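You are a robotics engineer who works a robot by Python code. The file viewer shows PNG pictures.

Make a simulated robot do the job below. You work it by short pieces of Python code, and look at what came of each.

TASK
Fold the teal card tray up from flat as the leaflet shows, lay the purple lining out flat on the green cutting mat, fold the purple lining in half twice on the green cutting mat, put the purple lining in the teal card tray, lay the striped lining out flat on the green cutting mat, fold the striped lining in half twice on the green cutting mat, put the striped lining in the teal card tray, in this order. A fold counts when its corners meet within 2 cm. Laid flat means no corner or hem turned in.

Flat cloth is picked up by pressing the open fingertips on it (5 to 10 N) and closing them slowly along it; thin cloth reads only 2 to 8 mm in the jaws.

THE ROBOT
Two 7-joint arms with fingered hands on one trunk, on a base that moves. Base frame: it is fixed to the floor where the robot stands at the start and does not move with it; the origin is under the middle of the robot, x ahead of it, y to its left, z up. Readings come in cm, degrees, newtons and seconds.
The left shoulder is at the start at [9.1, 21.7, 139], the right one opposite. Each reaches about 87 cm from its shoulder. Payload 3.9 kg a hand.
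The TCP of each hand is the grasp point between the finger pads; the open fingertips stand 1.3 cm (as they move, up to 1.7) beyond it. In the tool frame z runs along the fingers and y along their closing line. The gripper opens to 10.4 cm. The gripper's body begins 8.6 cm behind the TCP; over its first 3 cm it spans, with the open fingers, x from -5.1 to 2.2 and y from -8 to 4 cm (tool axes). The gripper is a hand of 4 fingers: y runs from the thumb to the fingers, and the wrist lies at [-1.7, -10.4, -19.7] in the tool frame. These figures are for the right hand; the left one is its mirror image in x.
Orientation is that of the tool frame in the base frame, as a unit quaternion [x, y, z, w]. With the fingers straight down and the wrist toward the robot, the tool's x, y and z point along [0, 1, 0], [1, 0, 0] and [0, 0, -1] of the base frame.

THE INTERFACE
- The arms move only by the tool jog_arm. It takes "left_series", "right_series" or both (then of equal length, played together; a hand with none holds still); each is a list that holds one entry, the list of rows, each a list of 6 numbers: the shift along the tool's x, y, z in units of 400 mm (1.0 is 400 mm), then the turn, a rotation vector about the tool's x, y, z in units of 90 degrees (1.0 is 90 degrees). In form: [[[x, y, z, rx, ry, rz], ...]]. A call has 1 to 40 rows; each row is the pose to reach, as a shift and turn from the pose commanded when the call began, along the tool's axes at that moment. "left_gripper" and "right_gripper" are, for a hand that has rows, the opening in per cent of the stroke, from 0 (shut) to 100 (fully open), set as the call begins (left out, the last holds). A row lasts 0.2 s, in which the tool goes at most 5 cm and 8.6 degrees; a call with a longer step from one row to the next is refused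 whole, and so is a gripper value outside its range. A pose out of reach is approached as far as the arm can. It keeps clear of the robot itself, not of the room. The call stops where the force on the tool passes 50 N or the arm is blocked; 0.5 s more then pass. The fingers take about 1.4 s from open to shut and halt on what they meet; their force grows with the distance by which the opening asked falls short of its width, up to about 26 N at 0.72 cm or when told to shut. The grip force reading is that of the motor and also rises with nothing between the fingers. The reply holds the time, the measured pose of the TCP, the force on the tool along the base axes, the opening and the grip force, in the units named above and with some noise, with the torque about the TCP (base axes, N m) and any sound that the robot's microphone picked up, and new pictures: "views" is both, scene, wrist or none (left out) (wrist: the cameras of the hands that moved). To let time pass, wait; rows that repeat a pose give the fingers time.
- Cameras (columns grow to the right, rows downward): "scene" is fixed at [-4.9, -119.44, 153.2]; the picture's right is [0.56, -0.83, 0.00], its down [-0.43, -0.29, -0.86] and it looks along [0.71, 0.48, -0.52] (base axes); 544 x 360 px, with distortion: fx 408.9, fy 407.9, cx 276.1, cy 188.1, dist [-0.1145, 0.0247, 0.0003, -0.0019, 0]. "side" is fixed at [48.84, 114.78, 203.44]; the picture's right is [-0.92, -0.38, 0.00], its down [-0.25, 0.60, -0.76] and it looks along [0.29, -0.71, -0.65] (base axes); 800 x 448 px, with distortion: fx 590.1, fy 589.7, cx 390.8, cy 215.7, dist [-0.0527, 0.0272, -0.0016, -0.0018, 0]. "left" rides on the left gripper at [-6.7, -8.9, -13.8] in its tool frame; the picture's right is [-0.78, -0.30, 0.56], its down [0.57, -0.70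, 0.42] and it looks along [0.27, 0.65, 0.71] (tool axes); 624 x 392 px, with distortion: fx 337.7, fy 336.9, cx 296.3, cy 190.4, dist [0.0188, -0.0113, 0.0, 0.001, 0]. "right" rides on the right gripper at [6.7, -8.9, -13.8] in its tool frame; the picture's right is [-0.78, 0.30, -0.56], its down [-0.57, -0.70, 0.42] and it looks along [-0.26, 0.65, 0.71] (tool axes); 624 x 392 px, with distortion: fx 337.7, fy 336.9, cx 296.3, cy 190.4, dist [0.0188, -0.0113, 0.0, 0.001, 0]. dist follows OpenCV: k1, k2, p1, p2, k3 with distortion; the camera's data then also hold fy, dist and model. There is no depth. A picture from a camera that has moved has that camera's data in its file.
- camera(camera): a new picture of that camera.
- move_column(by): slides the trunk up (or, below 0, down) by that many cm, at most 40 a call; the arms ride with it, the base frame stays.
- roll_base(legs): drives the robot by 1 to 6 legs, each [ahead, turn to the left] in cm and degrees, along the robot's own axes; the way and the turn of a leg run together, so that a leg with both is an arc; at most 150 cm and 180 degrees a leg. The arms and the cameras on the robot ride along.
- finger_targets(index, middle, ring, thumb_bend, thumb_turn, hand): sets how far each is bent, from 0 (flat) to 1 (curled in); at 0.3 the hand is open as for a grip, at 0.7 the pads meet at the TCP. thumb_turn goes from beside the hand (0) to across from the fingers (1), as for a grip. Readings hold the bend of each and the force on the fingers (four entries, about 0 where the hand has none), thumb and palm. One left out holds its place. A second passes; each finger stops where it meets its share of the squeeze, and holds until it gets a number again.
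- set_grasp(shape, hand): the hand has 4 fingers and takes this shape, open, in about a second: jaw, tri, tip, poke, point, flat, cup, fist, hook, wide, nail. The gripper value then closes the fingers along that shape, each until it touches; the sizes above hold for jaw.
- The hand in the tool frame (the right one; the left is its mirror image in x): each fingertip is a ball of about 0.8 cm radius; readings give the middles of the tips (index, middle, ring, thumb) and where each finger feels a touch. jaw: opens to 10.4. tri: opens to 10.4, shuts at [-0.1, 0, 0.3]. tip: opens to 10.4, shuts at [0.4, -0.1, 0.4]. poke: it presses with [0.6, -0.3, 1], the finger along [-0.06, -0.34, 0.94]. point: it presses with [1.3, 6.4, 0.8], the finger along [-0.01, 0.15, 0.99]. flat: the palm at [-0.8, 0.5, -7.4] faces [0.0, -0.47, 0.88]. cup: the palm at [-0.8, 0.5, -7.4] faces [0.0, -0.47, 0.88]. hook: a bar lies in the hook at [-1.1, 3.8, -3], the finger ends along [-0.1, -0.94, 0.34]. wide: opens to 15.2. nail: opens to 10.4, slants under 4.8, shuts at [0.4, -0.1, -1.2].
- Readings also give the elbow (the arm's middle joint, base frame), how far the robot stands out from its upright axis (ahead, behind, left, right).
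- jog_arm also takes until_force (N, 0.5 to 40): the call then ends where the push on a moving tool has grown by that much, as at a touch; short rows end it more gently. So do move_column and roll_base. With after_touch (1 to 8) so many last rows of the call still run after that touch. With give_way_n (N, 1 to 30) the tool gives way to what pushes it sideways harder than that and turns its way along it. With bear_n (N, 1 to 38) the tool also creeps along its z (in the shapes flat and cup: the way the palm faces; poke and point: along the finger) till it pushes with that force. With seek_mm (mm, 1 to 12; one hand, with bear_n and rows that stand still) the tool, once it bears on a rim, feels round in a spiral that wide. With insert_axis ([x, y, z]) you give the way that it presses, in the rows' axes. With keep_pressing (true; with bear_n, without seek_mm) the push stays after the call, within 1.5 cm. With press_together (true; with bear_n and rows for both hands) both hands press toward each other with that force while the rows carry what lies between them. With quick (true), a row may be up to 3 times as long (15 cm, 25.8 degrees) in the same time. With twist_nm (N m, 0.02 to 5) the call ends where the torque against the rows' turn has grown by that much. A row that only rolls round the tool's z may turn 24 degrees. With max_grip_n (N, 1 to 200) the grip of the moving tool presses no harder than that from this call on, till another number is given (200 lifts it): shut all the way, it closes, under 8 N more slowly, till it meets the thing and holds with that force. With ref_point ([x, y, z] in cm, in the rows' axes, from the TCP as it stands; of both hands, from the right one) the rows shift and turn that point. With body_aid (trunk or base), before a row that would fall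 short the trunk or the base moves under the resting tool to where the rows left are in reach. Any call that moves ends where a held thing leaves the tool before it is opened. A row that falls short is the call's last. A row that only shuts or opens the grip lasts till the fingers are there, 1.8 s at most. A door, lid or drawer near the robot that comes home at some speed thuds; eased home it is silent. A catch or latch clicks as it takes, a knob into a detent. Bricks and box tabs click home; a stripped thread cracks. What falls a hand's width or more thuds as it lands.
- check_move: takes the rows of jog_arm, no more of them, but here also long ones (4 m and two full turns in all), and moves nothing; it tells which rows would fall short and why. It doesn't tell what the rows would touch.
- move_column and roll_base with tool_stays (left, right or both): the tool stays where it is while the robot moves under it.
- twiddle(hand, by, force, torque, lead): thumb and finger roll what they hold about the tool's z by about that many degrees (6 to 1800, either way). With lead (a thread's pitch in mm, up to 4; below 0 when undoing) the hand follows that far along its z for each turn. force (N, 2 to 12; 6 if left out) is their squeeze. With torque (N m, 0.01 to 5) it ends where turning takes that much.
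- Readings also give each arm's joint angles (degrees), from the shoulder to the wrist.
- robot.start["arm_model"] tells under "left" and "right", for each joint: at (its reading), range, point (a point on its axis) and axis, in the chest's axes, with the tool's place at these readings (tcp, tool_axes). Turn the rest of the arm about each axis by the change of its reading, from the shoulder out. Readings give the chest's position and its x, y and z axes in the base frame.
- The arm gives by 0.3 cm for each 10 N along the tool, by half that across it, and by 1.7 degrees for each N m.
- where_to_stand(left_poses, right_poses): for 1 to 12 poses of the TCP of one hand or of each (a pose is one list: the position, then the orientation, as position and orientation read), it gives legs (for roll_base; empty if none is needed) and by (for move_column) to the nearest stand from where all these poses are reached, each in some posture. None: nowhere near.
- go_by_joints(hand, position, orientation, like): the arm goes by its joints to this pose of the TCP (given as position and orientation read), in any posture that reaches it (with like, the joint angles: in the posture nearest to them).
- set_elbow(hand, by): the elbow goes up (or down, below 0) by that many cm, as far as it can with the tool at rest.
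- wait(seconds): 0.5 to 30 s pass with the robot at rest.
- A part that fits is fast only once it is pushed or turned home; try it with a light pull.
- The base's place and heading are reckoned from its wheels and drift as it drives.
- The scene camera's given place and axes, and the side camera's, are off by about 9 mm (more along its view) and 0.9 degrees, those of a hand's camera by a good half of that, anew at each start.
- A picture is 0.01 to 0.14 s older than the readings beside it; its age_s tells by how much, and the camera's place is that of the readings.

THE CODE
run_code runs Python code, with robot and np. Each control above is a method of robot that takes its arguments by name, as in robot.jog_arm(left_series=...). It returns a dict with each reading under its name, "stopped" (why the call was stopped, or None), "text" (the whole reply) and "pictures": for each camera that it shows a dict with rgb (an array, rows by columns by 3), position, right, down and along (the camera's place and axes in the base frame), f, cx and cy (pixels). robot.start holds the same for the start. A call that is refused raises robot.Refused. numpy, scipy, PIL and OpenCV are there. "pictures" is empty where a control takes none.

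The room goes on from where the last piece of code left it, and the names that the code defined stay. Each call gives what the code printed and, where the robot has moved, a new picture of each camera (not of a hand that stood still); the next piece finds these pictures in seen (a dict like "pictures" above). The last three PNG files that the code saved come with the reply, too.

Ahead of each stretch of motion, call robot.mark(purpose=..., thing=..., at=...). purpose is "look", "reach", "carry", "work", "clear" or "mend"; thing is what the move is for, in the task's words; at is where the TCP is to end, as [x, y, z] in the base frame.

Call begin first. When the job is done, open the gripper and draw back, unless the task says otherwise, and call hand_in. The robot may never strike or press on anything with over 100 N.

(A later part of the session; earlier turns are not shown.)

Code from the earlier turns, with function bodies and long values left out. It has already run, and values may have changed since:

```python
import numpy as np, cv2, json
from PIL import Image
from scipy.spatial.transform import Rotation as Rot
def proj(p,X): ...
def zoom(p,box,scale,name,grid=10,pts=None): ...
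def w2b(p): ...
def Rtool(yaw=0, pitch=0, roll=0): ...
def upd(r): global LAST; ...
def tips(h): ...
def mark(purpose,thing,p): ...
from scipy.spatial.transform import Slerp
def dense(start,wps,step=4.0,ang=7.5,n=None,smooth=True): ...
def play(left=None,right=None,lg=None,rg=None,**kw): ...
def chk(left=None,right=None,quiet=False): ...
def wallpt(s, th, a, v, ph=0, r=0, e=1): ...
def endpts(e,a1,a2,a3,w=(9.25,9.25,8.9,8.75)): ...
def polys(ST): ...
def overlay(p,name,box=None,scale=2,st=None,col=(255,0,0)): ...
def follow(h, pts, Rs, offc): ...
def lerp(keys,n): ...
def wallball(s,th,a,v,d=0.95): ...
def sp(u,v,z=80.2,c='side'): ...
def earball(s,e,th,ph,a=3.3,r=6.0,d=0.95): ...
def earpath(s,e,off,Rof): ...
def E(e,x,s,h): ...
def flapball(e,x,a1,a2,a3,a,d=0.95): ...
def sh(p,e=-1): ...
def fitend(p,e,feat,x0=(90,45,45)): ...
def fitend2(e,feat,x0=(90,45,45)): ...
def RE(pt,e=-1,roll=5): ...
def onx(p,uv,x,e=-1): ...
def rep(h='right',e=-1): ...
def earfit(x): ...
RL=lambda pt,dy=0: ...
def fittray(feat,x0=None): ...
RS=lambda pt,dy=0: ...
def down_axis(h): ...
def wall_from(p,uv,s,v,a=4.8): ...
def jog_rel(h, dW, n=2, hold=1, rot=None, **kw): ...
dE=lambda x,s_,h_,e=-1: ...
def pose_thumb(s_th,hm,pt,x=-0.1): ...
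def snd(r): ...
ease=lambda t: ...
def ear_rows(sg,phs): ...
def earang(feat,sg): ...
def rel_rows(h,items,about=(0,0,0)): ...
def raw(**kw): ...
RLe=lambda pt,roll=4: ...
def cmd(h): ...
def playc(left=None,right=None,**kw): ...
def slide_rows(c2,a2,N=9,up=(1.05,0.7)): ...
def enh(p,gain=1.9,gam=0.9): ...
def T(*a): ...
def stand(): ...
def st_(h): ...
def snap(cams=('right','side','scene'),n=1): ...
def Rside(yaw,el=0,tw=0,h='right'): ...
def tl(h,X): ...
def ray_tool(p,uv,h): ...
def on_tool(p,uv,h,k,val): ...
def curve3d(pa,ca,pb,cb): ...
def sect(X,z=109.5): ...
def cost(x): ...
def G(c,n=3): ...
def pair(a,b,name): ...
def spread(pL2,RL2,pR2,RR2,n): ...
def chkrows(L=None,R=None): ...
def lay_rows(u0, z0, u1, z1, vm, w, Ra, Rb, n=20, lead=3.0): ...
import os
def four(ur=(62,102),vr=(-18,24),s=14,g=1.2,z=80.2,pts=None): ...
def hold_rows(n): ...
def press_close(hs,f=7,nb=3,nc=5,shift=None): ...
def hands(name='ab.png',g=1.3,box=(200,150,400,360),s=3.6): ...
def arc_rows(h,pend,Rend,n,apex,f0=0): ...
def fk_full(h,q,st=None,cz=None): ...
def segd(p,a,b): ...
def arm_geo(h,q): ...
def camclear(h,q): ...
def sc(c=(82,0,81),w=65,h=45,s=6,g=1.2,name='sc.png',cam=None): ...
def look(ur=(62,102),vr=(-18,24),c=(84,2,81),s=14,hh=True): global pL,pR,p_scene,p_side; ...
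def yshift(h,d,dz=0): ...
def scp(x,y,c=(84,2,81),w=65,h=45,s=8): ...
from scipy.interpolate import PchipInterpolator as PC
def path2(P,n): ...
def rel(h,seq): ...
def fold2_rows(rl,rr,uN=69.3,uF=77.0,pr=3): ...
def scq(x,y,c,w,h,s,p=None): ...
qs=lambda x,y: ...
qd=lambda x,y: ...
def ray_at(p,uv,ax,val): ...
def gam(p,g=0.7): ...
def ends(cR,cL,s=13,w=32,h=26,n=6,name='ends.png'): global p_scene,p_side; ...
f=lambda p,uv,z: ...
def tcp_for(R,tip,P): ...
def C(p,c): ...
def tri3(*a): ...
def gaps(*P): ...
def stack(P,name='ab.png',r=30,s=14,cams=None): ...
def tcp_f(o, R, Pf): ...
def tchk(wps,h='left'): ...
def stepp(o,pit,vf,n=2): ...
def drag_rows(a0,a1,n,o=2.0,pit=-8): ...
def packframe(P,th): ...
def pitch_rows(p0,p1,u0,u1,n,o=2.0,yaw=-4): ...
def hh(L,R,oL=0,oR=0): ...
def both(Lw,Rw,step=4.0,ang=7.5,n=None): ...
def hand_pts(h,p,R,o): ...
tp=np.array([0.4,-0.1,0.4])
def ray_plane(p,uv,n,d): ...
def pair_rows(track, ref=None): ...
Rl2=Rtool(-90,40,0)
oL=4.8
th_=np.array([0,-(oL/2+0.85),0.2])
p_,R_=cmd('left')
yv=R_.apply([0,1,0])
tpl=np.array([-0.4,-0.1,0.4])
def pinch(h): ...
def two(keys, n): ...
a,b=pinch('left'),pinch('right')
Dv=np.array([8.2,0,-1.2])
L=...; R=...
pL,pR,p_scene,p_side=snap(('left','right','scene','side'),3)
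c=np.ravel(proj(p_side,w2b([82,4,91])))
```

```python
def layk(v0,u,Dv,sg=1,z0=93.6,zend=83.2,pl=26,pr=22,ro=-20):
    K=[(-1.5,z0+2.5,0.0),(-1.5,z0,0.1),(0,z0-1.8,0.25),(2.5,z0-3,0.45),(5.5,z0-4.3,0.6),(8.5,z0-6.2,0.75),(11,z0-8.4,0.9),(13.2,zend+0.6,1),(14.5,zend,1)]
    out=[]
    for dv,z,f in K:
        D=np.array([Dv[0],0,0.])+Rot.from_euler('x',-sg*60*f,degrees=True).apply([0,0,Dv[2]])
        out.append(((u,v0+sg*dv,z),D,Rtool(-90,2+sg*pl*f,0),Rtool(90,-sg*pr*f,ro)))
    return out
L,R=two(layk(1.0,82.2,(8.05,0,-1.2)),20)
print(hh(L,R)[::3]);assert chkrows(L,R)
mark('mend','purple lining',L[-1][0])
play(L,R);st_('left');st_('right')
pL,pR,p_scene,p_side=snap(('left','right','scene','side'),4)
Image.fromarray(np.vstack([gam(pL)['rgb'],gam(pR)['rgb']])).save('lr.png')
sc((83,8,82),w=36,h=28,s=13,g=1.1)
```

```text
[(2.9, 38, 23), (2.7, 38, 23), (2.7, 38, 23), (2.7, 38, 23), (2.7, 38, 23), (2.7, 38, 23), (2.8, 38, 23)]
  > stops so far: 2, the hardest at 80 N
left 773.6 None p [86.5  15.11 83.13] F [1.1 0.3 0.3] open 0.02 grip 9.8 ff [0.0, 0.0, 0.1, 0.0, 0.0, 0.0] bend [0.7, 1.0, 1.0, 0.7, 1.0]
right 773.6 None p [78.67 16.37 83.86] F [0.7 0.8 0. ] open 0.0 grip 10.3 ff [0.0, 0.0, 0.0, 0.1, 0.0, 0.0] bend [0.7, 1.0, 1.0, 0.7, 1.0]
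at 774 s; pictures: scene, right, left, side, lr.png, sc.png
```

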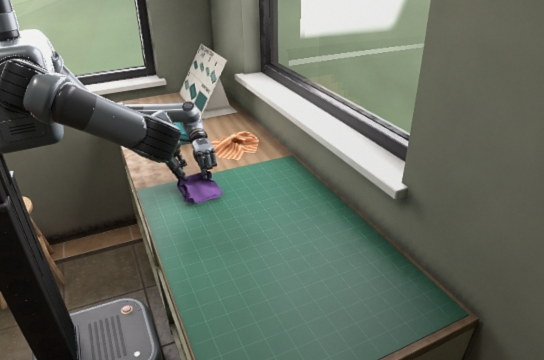

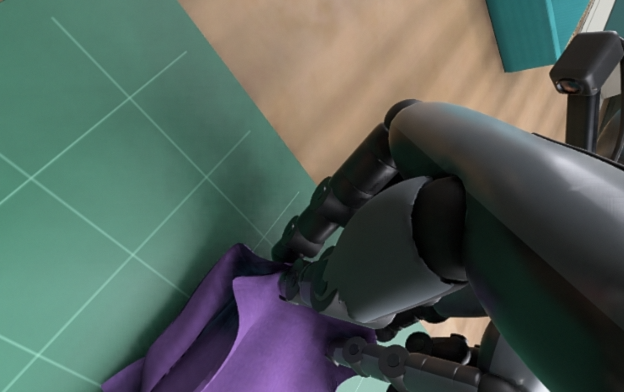

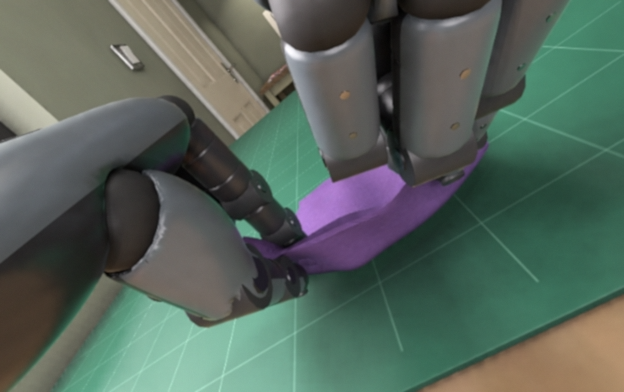

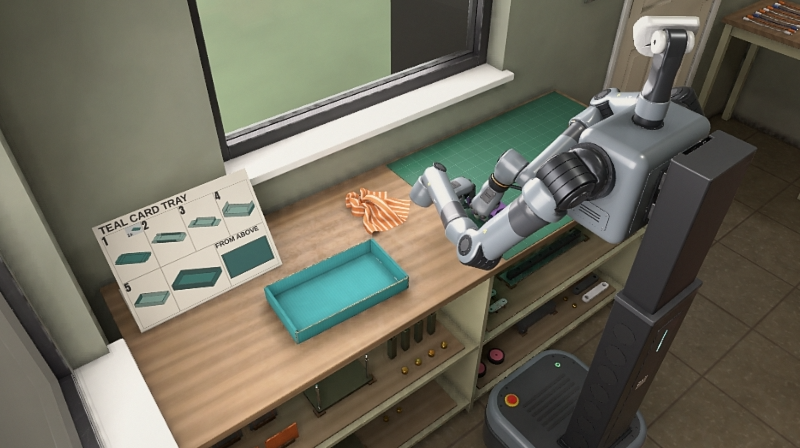

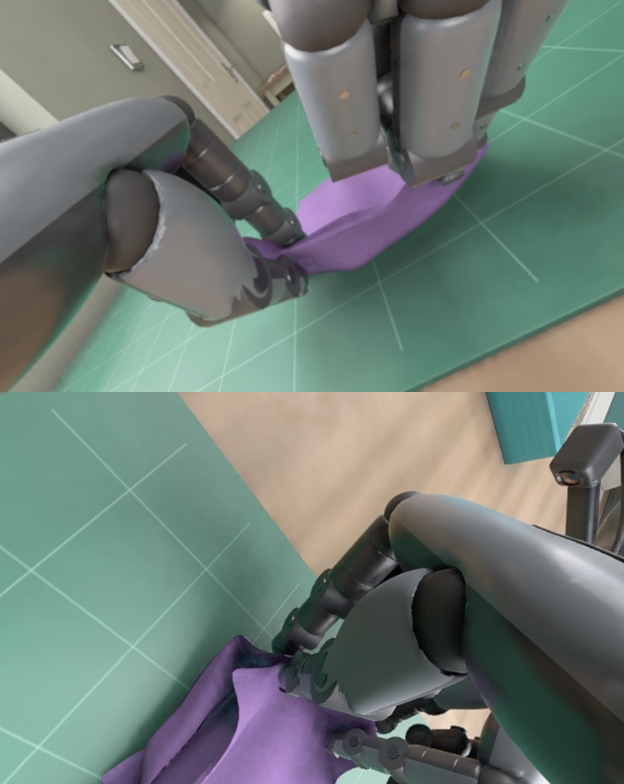

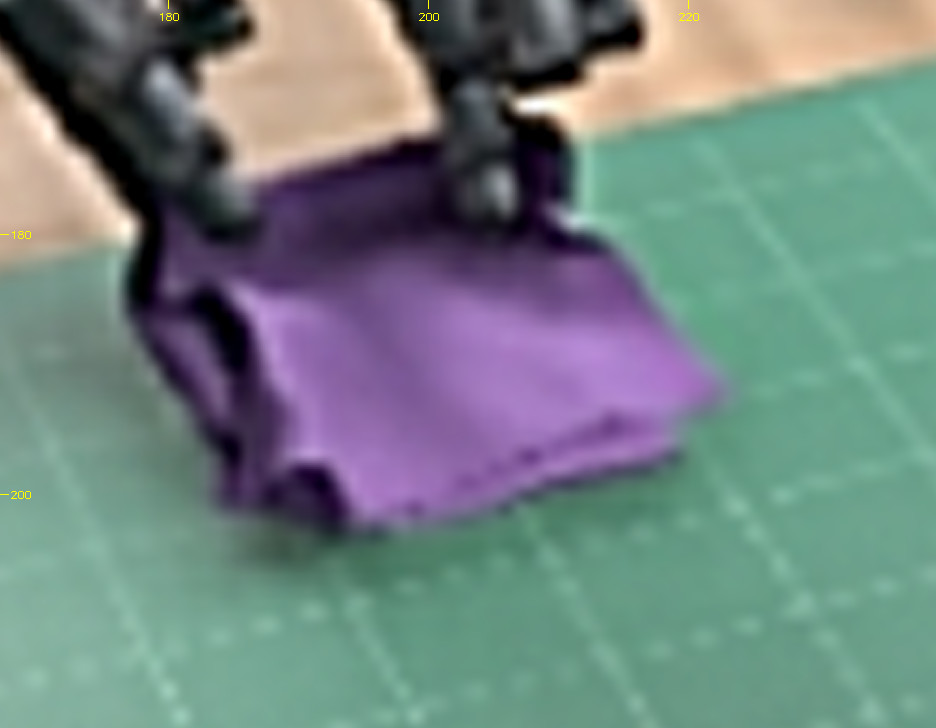

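```python
pl,Rl=cmd('left');pr,Rr=cmd('right')
mark('clear','purple lining',(88,-3,88))
raw(left_series=hold_rows(2),right_series=hold_rows(2),left_gripper=24.,right_gripper=26.,max_grip_n=200)
Lw=[(pl-Rl.apply([0,0,1])*4,Rl),((88,22,91),Rtool(-80,15,0)),((88,24,93),Rtool(-70,8,0))]
Rw=[(pr-Rr.apply([0,0,1])*4,Rr),((78,7,90),Rtool(85,0,-12)),((88,-3,88),Rtool(82,14,-3))]
L,R=both(Lw,Rw,3.0,7.0);print(hh(L,R,2.5,2.7));assert chkrows(L,R)
play(L,R);st_('right')
pL,pR,p_scene,p_side=snap(('left','right','scene','side'),4)
four((72,96),(-3,23),20)
zoom(gam(pR,0.75),(60,30,320,280),4,'z2.png',10)
```

```text
> stops so far: 2, the hardest at 80 N
[(2.7, 38, 23), (4.1, 6, 18), (3.4, 5, 19), (4.7, 3, 19), (7.7, 3, 19), (10.0, 3, 19), (12.6, 3, 21), (14.8, 2, 3), (17.2, 3, 3), (19.8, 3, 3)]
  > stops so far: 2, the hardest at 80 N
right 777.6 None p [87.87 -3.01 88.12] F [ 0.8  0.4 -0.7] open 2.68 grip 0.1 ff [0.0, 0.0, 0.1, 0.0, 0.1, 0.0] bend [0.6, 0.93, 0.95, 0.6, 1.0]
at 778 s; pictures: scene, right, left, side, four.png, z2.png
```

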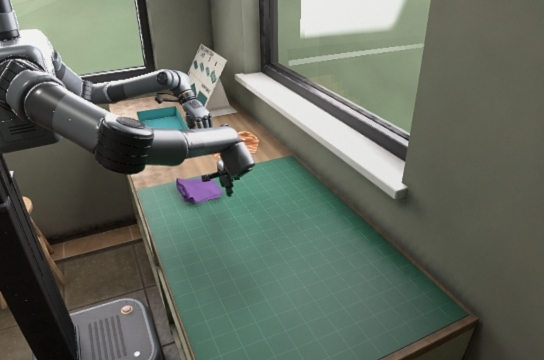

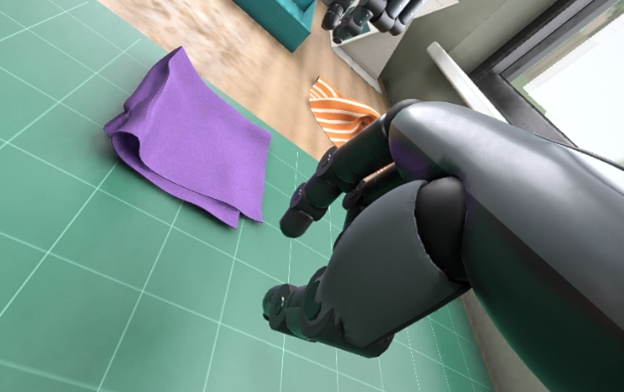

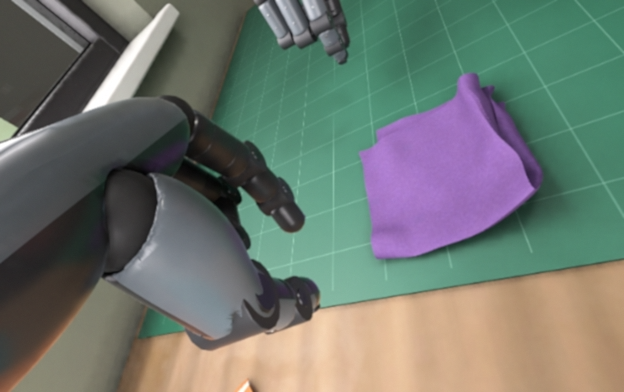

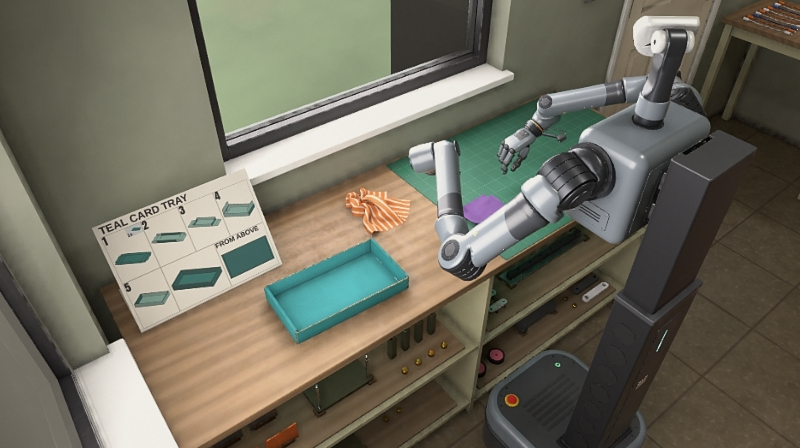

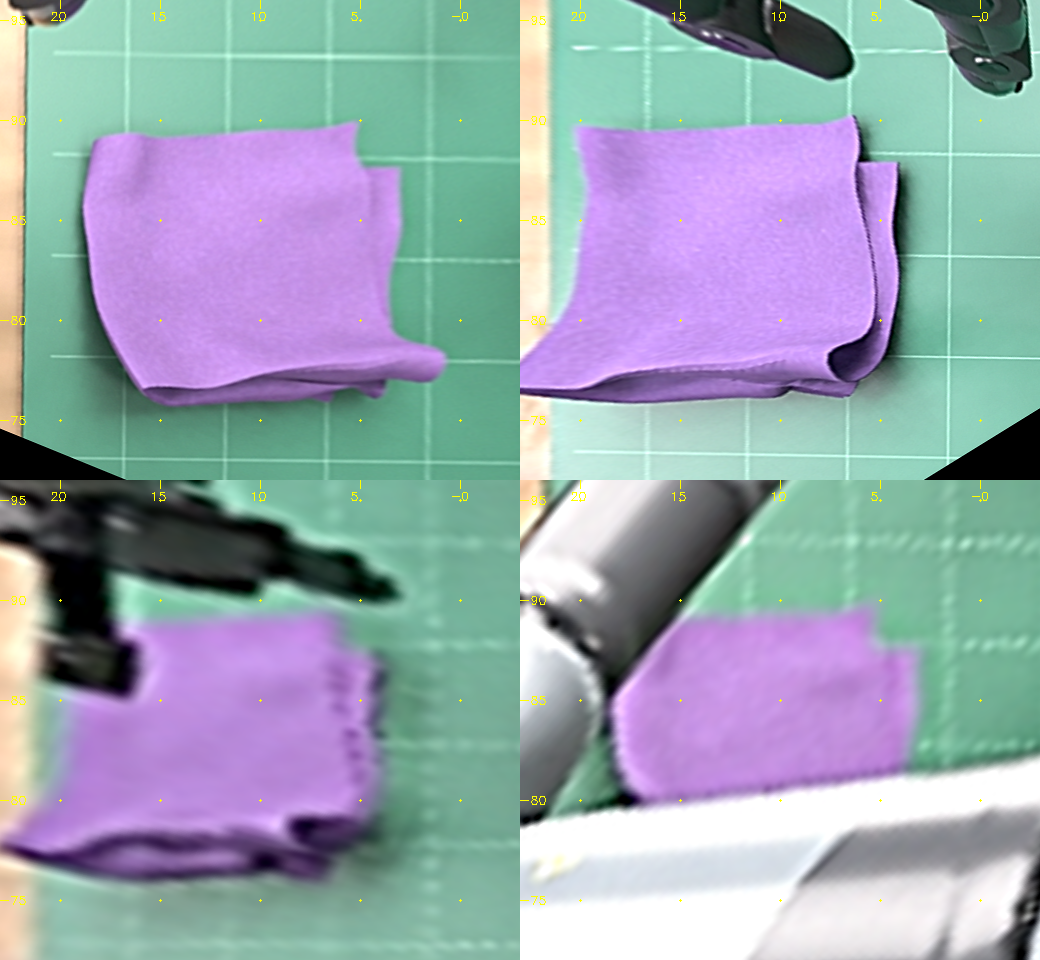

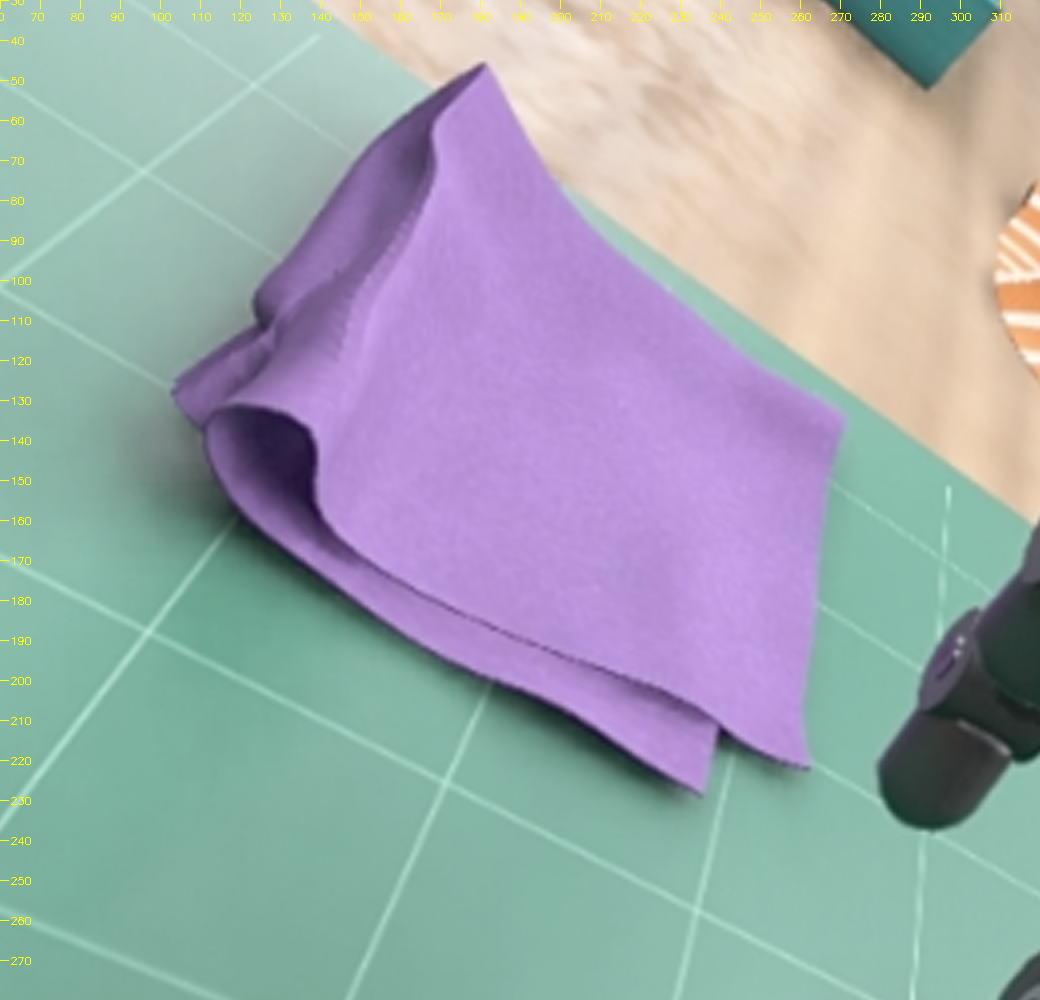

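```python
zoom(gam(pL,0.8),(430,55,560,200),7,'z.png',10)
print(T((pL,(467,75)),(pR,(126,131))),T((pL,(460,80)),(pR,(137,137))),T((pL,(478,78)),(pR,(112,136))))
print('A',T((pL,(360,152)),(pR,(262.5,222))),'B',T((pL,(377,130)),(pR,(235.5,228.5))))
```

```text
(array([77.7,  4.5, 82.9]), array([[-0. ,  0. ],
       [-0.1, -0. ]])) (array([78.4,  4.6, 82.8]), array([[-0.5,  0.2],
       [-0.6, -0.4]])) (array([77.1,  4.4, 82. ]), array([[-1. ,  0.5],
       [-1.3, -0.8]]))
A (array([89.7,  5.7, 80.7]), array([[-2. ,  0.1],
       [-2.5, -0.5]])) B (array([87.5,  3.6, 80.7]), array([[-1.6,  0.2],
       [-2.1, -0.5]]))
at 778 s; pictures: z.png
```

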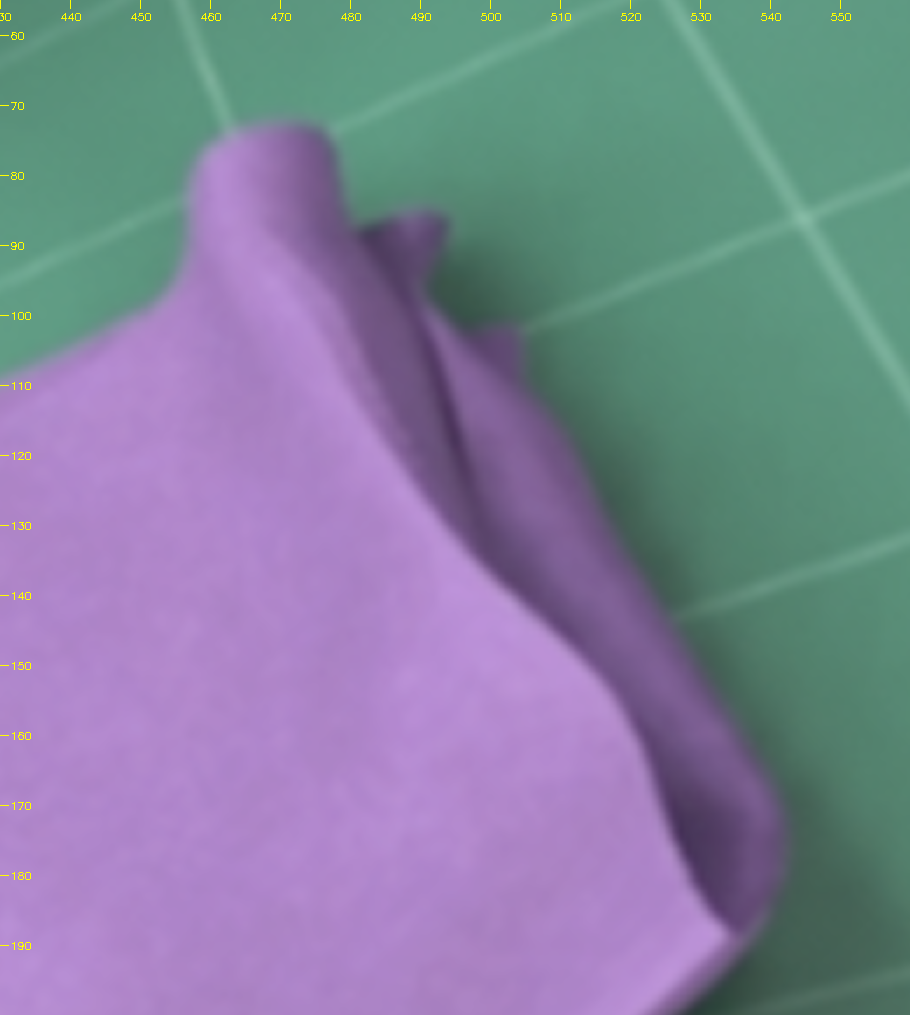

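```python
Rl2=Rtool(0,-18,0);PP=np.array([78.0,6.2,82.25]);t_=tcp_for(Rl2,tpl,PP)
Lw=[((83,15,92),Rtool(-35,-4,0)),(t_+np.array([0.3,0.5,5]),Rtool(-3,-16,0)),(t_+np.array([0,0,1.5]),Rl2),(t_,Rl2)]
L=dense(cmd('left'),Lw,3.0,7.5);print(hh(L,[cmd('right')]*len(L),4.2,2.7));assert chkrows(L,None)
mark('mend','purple lining',t_)
play(L,None,lg=38);st_('left');print(np.round(tips('left'),2))
pR0=G('right',2)
raw(left_series=hold_rows(3),left_gripper=0.,max_grip_n=12);st_('left')
pL,pR=snap(('left','right'),3)
zoom(gam(pR0,0.75),(60,30,320,280),3,'z.png',10);zoom(gam(pR,0.75),(60,30,320,280),3,'z2.png',10);pair('z.png','z2.png','z3.png');os.remove('z.png');os.remove('z2.png')
```

```text
[(17.2, 3, 3), (15.5, 3, 3), (13.8, 3, 3), (12.2, 3, 3), (10.6, 3, 3), (9.2, 3, 3), (7.8, 3, 3), (6.7, 3, 3), (5.7, 5, 3), (4.9, 6, 3), (4.5, 7, 3), (4.7, 7, 2)]
  > stops so far: 2, the hardest at 80 N
left 780.5 None p [78.11  6.77 82.42] F [0.7 0.3 3.8] open 4.08 grip 0.0 ff [0.0, 0.1, 0.0, 0.1, 0.0, 0.0] bend [0.57, 0.93, 0.95, 0.55, 1.0]
[[80.55  5.82 81.41]
 [79.2   7.91 86.8 ]
 [79.09  9.78 87.81]
 [75.33  6.88 83.05]]
  > stops so far: 2, the hardest at 80 N
left 782.0 None p [78.25  6.85 82.32] F [-0.1 -0.1  0.9] open 1.2 grip 0.0 ff [0.1, 0.0, 0.0, 0.0, 0.1, 0.0] bend [0.67, 0.93, 0.95, 0.65, 1.0]
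at 783 s; pictures: scene, left, side, z3.png
```

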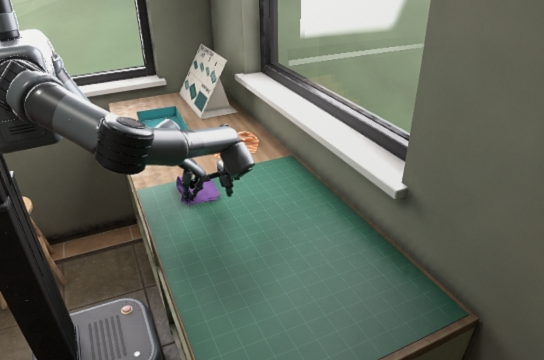

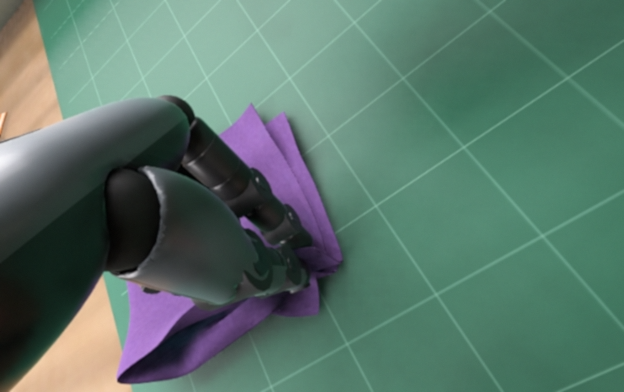

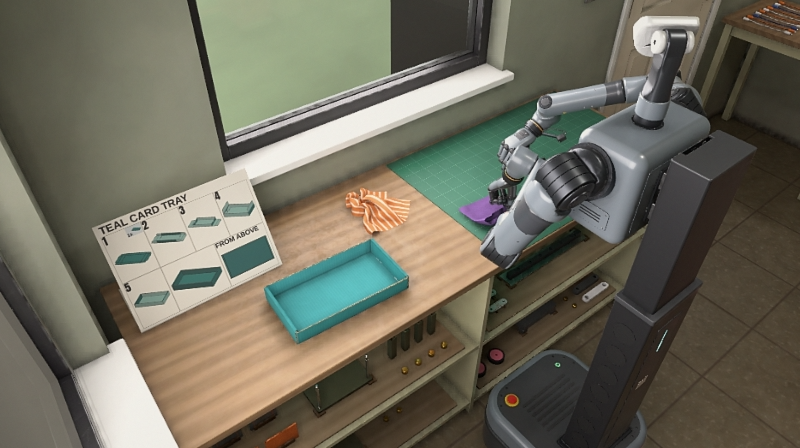

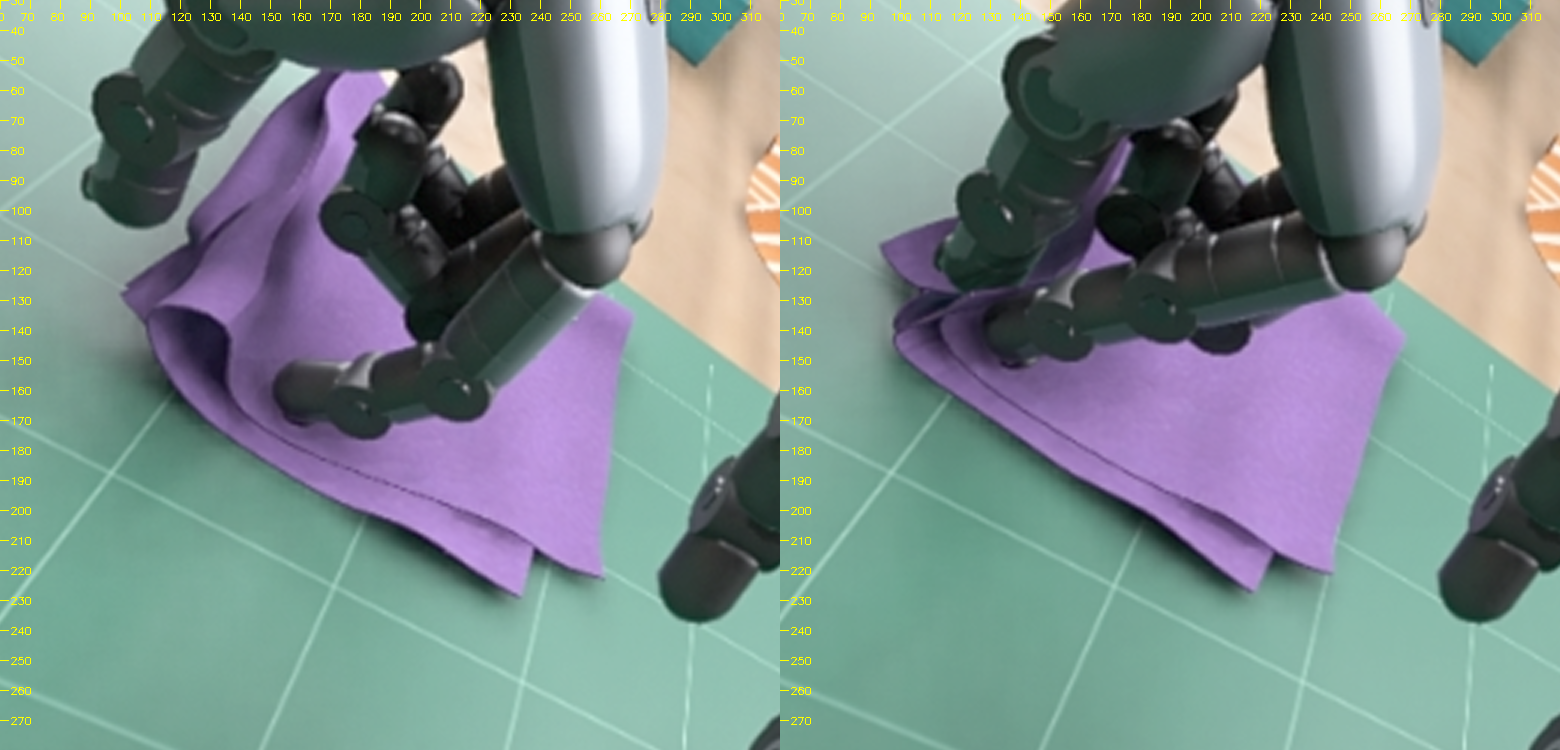

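```python
upd(robot.wait(seconds=0.5));st_('left')
Lw=[((79,7,86),Rtool(0,-10,0)),((81,8,95),Rtool(0,0,8)),((82,9,105),Rtool(0,0,15))]
Rw=[((86,-6,90),Rtool(60,14,8)),((84,-8,94),Rtool(20,8,35))]
print(np.round(Rtool(0,0,35).apply([0,0,1]),2),np.round(Rside(88,-5).apply([[1,0,0],[0,1,0],[0,0,1]]),2))
L,R=both(Lw,Rw,3.0,7.5);print(hh(L,R,0,4));print(chkrows(L,R))
```

```text
left 783.5 None p [78.25  6.84 82.34] F [0.5 0.3 0. ] open 0.0 grip 12.1 ff [0.0, 0.0, 0.0, 0.1, 0.0, 0.0] bend [0.7, 0.96, 0.98, 0.7, 1.0]
[ 0.    0.57 -0.82] [[ 0.    0.09  1.  ]
 [ 1.   -0.03  0.  ]
 [ 0.03  1.   -0.09]]
[(5.2, 7, 3), (6.2, 7, 3), (7.5, 6, 3), (8.4, 5, 3), (8.3, 38, 38), (8.5, 38, 38), (8.7, 38, 38), (9.2, 38, 38), (9.8, 38, 38)]
True
at 783 s; pictures: scene, side
```

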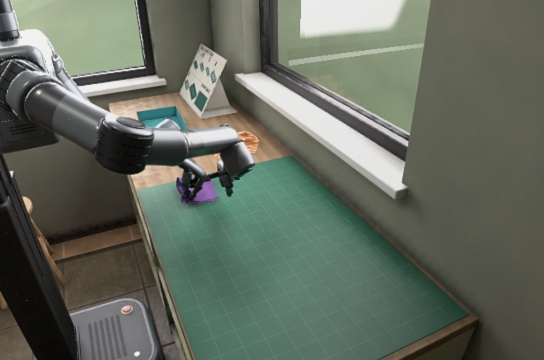

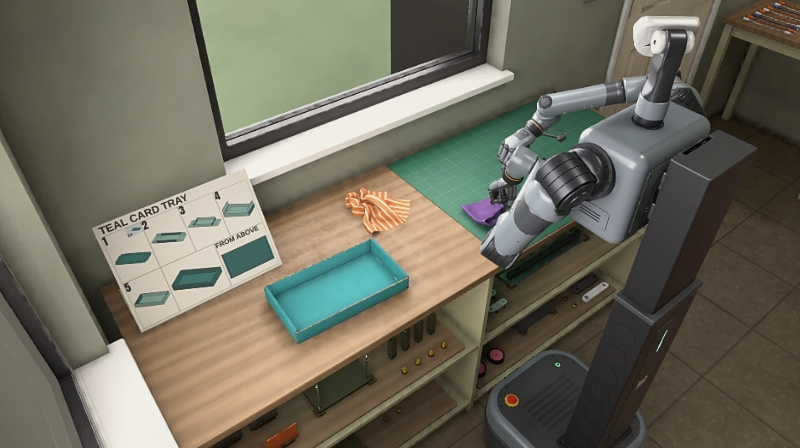

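```python
Lw=[((79,7,86),Rtool(0,-10,-3)),((81,8,95),Rtool(0,0,-12)),((82,9,106),Rtool(0,0,-20))]
Rw=[((86,-5,90),Rtool(55,12,12)),((83,-5,95),Rtool(5,5,55))]
L,R=both(Lw,Rw,3.0,7.5);print(hh(L,R,0,4));assert chkrows(L,R)
mark('mend','purple lining',L[-1][0])
play(L,R,rg=40);st_('left');st_('right')
pL,pR,p_scene,p_side=snap(('left','right','scene','side'),3)
Image.fromarray(np.vstack([gam(pL)['rgb'],gam(pR)['rgb']])).save('lr.png')
sc((82,9,93),w=36,h=45,s=11,g=1.5)
```

```text
[(5.1, 7, 3), (6.0, 7, 3), (7.1, 6, 3), (7.9, 3, 2), (8.6, 3, 2), (9.2, 0, 0), (9.7, 0, 0), (10.4, 0, 0), (11.2, 0, 0), (12.1, 0, 0), (13.2, 0, 0), (14.4, 0, 0)]
  > stops so far: 2, the hardest at 80 N
left 786.4 None p [ 81.69   8.76 106.12] F [-0.9  0.1 -0.2] open 0.0 grip 12.2 ff [0.1, 0.1, 0.0, 0.0, 0.1, 0.0] bend [0.7, 1.0, 1.0, 0.7, 1.0]
right 786.4 None p [83.04 -5.03 94.96] F [ 0.4  0.5 -1.1] open 3.89 grip 0.0 ff [0.0, 0.0, 0.0, 0.0, 0.0, 0.1] bend [0.55, 0.93, 0.95, 0.55, 1.0]
at 788 s; pictures: scene, right, left, side, lr.png, sc.png
```

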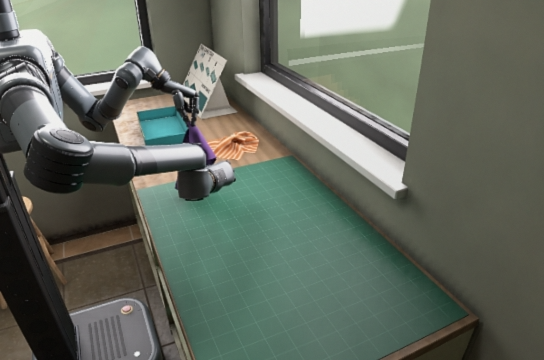

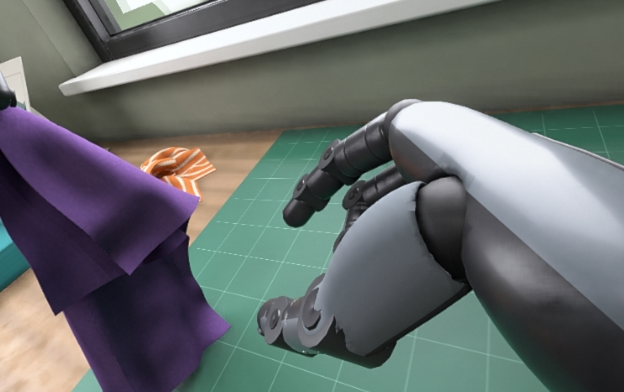

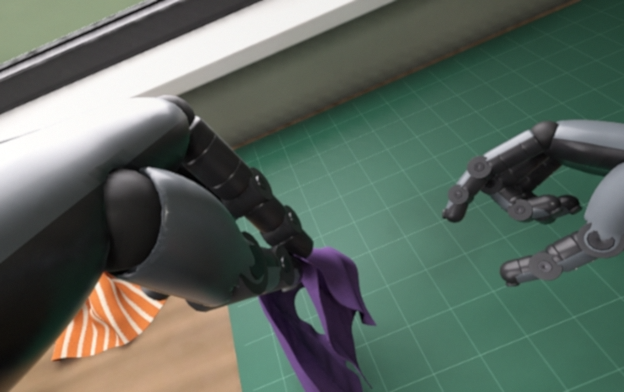

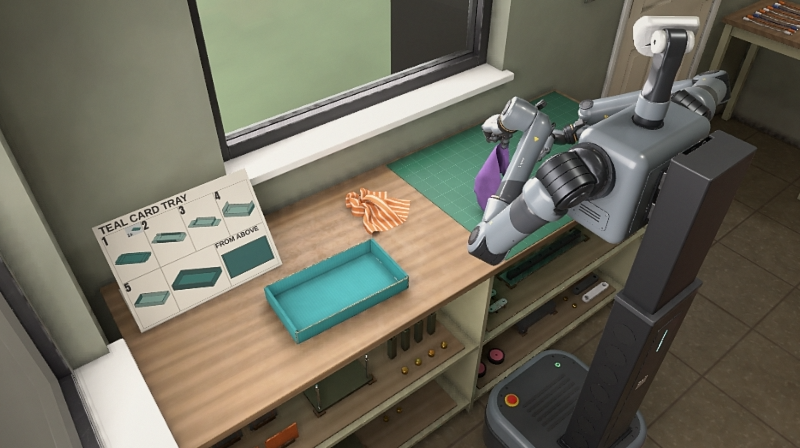

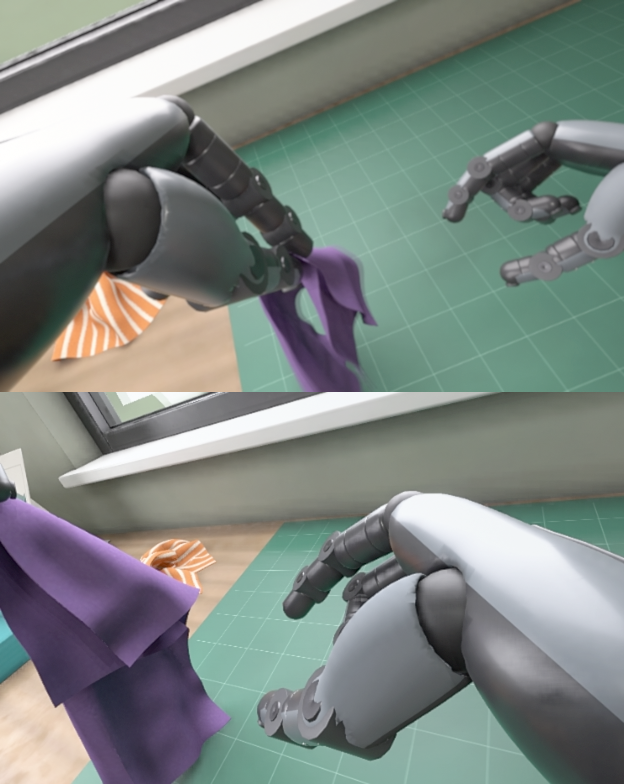

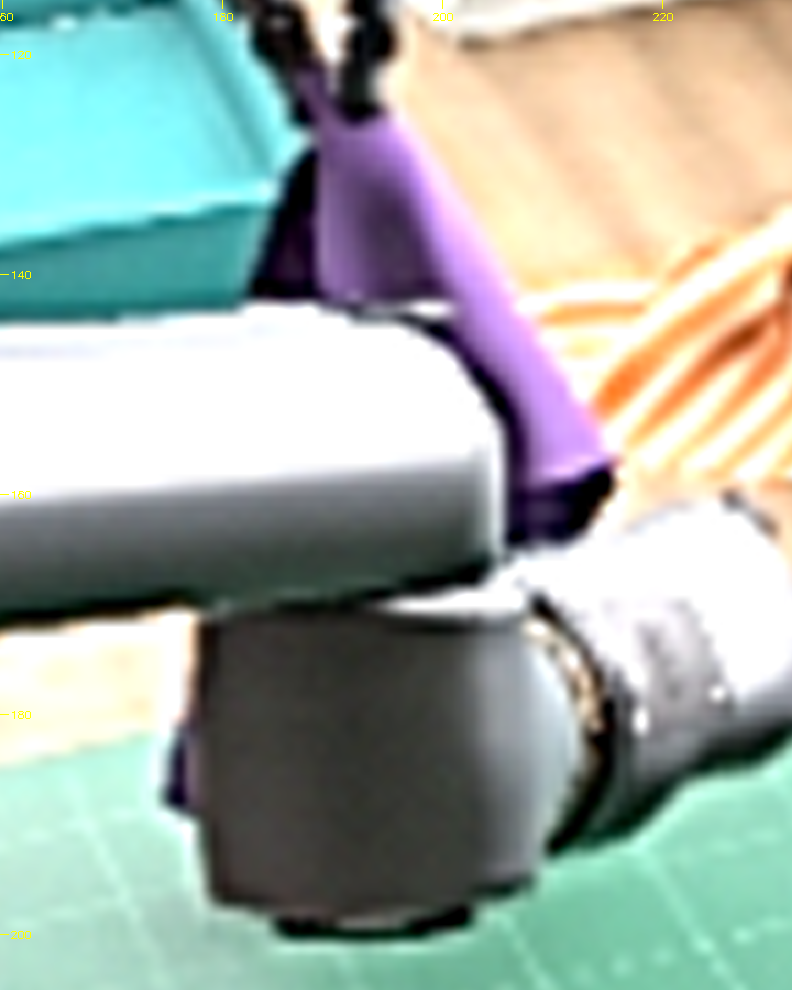

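```python
pL,pR=snap(('left','right'),5)
zoom(gam(pL,0.6),(250,235,420,392),6,'z.png',10);zoom(gam(pR,0.6),(0,90,260,392),3.4,'z2.png',10)
print('A',T((pL,(376,325)),(pR,(130,275))),'B',T((pL,(372,387)),(pR,(53,315))))
for z in (92,93,94,95): print(z,ray_at(pR,(53,315),2,z),proj(pL,w2b(ray_at(pR,(53,315),2,z))))
```

```text
A (array([80.1,  5.7, 94.6]), array([[ 0.2,  0.7],
       [ 0.5, -0.7]])) B (array([76.5,  7.7, 95.3]), array([[ 0.6,  1.6],
       [ 1.3, -1.6]]))
92 [77.1 13.4 92. ] [[302.27539235 416.46821145]]
93 [76.9 11.7 93. ] [[321.52668183 409.11261624]]
94 [76.7 10.  94. ] [[342.27824069 401.19997633]]
95 [76.5  8.2 95. ] [[366.11383795 392.07029024]]
at 788 s; pictures: z.png, z2.png
```

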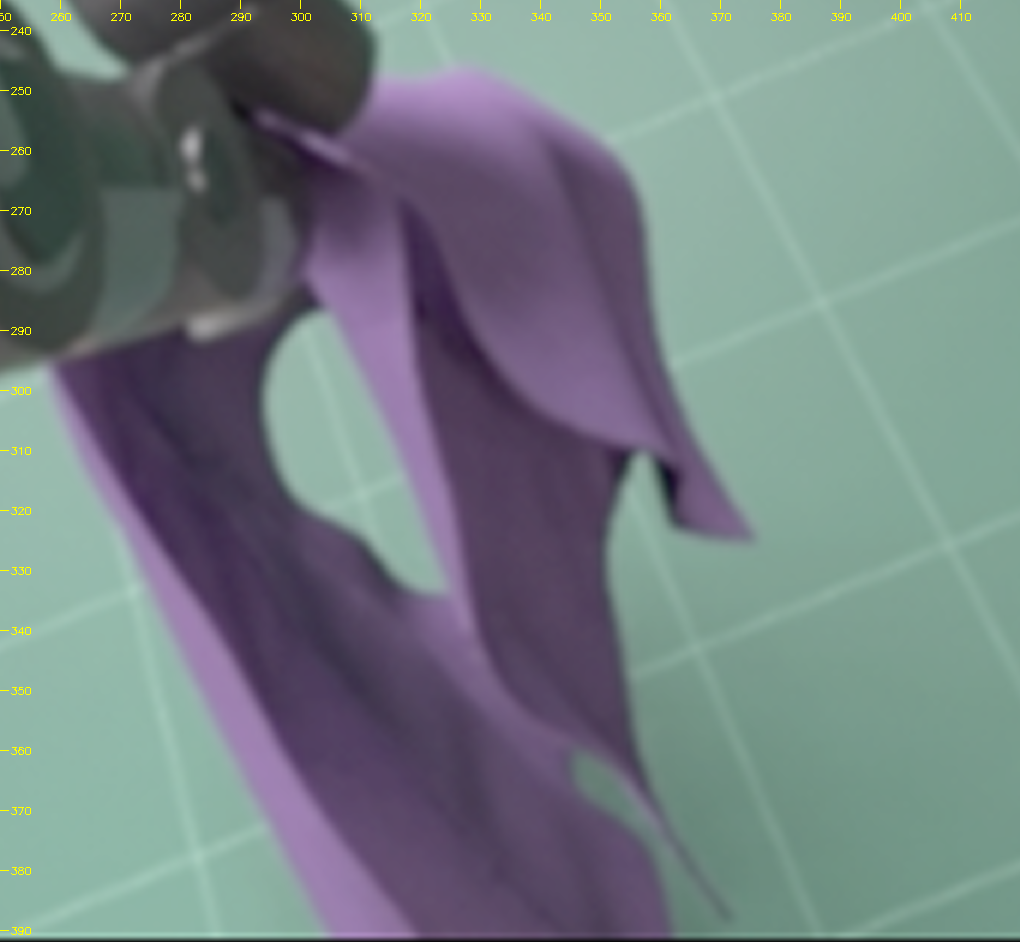

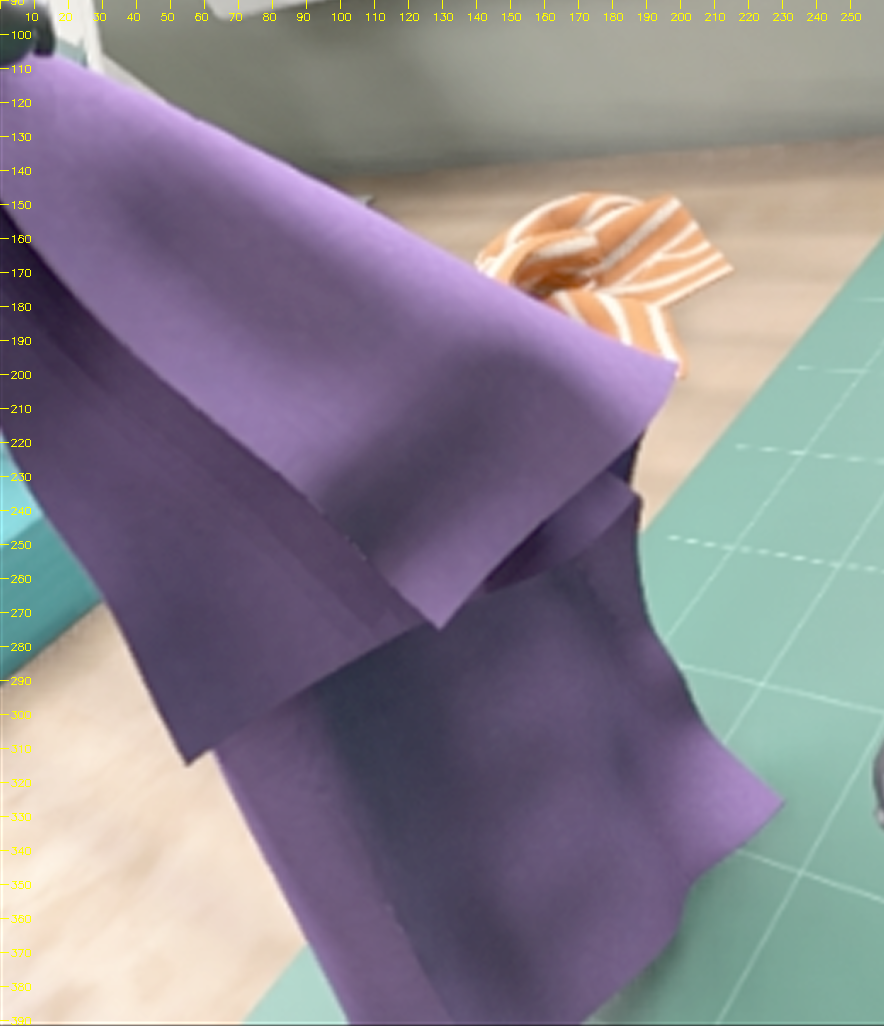

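```python
print('edge',T((pL,(352,352)),(pR,(100,289))),T((pL,(351,325)),(pR,(123,273))),'hem',T((pL,(335,355)),(pR,(27,258))),T((pL,(326,330)),(pR,(8,228))))
PP=np.array([78.6,8.3,96.2])
for yaw,ro in ((100,-95),(100,-108),(110,-100),(115,-110)):
    Rg=Rtool(yaw,0,ro);tg=tcp_for(Rg,tp,PP);zt=Rg.apply([0,0,1])
    Rw=[((76,-4,97),Rtool(45,0,0)),((72,3,97),Rtool(85,0,-60)),(tg-zt*6,Rg),(tg,Rg)]
    a,ra=hand_pts('right',tg,Rg,2.5)
    R=dense(cmd('right'),Rw,4,8)
    print(yaw,ro,np.round(zt,2),len(R),chk(None,Rw,True),round((a[:,2]-ra).min(),1),min(hh([cmd('left')]*len(R),R,0,3)),np.round(tg+Rg.apply([-1.7,-10.4,-19.7])))
```

```text
edge (array([79.2,  8.1, 94. ]), array([[ 0.6,  2. ],
       [ 1.4, -2. ]])) (array([80.7,  7.5, 94. ]), array([[ 1.3,  4.2],
       [ 2.8, -4.3]])) hem (array([78.2,  9. , 98.3]), array([[ 1.6,  5.2],
       [ 4. , -4.7]])) (array([ 78.8,   8.8, 100.3]), array([[ 2.9,  9.8],
       [ 7.3, -8.9]]))
right hand would fall short: row 9, 10, 11, 12, 13, 14, 15, 16, 17, 18, 19 (row 9: the arm would meet the robot's body; short by 0.4 cm and 3.0 degrees; another posture of the arm reaches the last pose; with body_aid the robot looks for a place from which the rows are in reach)
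100 -95 [0.98 0.17 0.09] 24 False 85.4 (7.2, 26, 23) [60. -5. 97.]
right hand would fall short: row 9, 10, 11, 12, 13, 14, 15, 16, 17, 18, 19, 20 (row 9: the arm would meet the robot's body; short by 0.5 cm and 5.0 degrees; another posture of the arm reaches the last pose; with body_aid the robot looks for a place from which the rows are in reach)
100 -108 [0.94 0.17 0.31] 25 False 82.2 (7.2, 26, 23) [61. -5. 92.]
right hand would fall short: row 9, 10, 11, 12, 13, 14, 15, 16, 17, 18, 19, 20 (row 9: the arm would meet the robot's body; short by 0.3 cm and 3.0 degrees; another posture of the arm reaches the last pose; with body_aid the robot looks for a place from which the rows are in reach)
110 -100 [0.93 0.34 0.17] 25 False 84.1 (7.2, 26, 23) [63. -8. 95.]
right hand would fall short: row 9, 10, 11, 12, 13, 14, 15, 16, 17, 18, 19, 20, 21 (row 9: the arm would meet the robot's body; short by 0.4 cm and 4.0 degrees; another posture of the arm reaches the last pose; with body_aid the robot looks for a place from which the rows are in reach)
115 -110 [0.85 0.4  0.34] 26 False 81.8 (7.2, 26, 23) [65. -9. 91.]
at 788 s; pictures: scene, side
```

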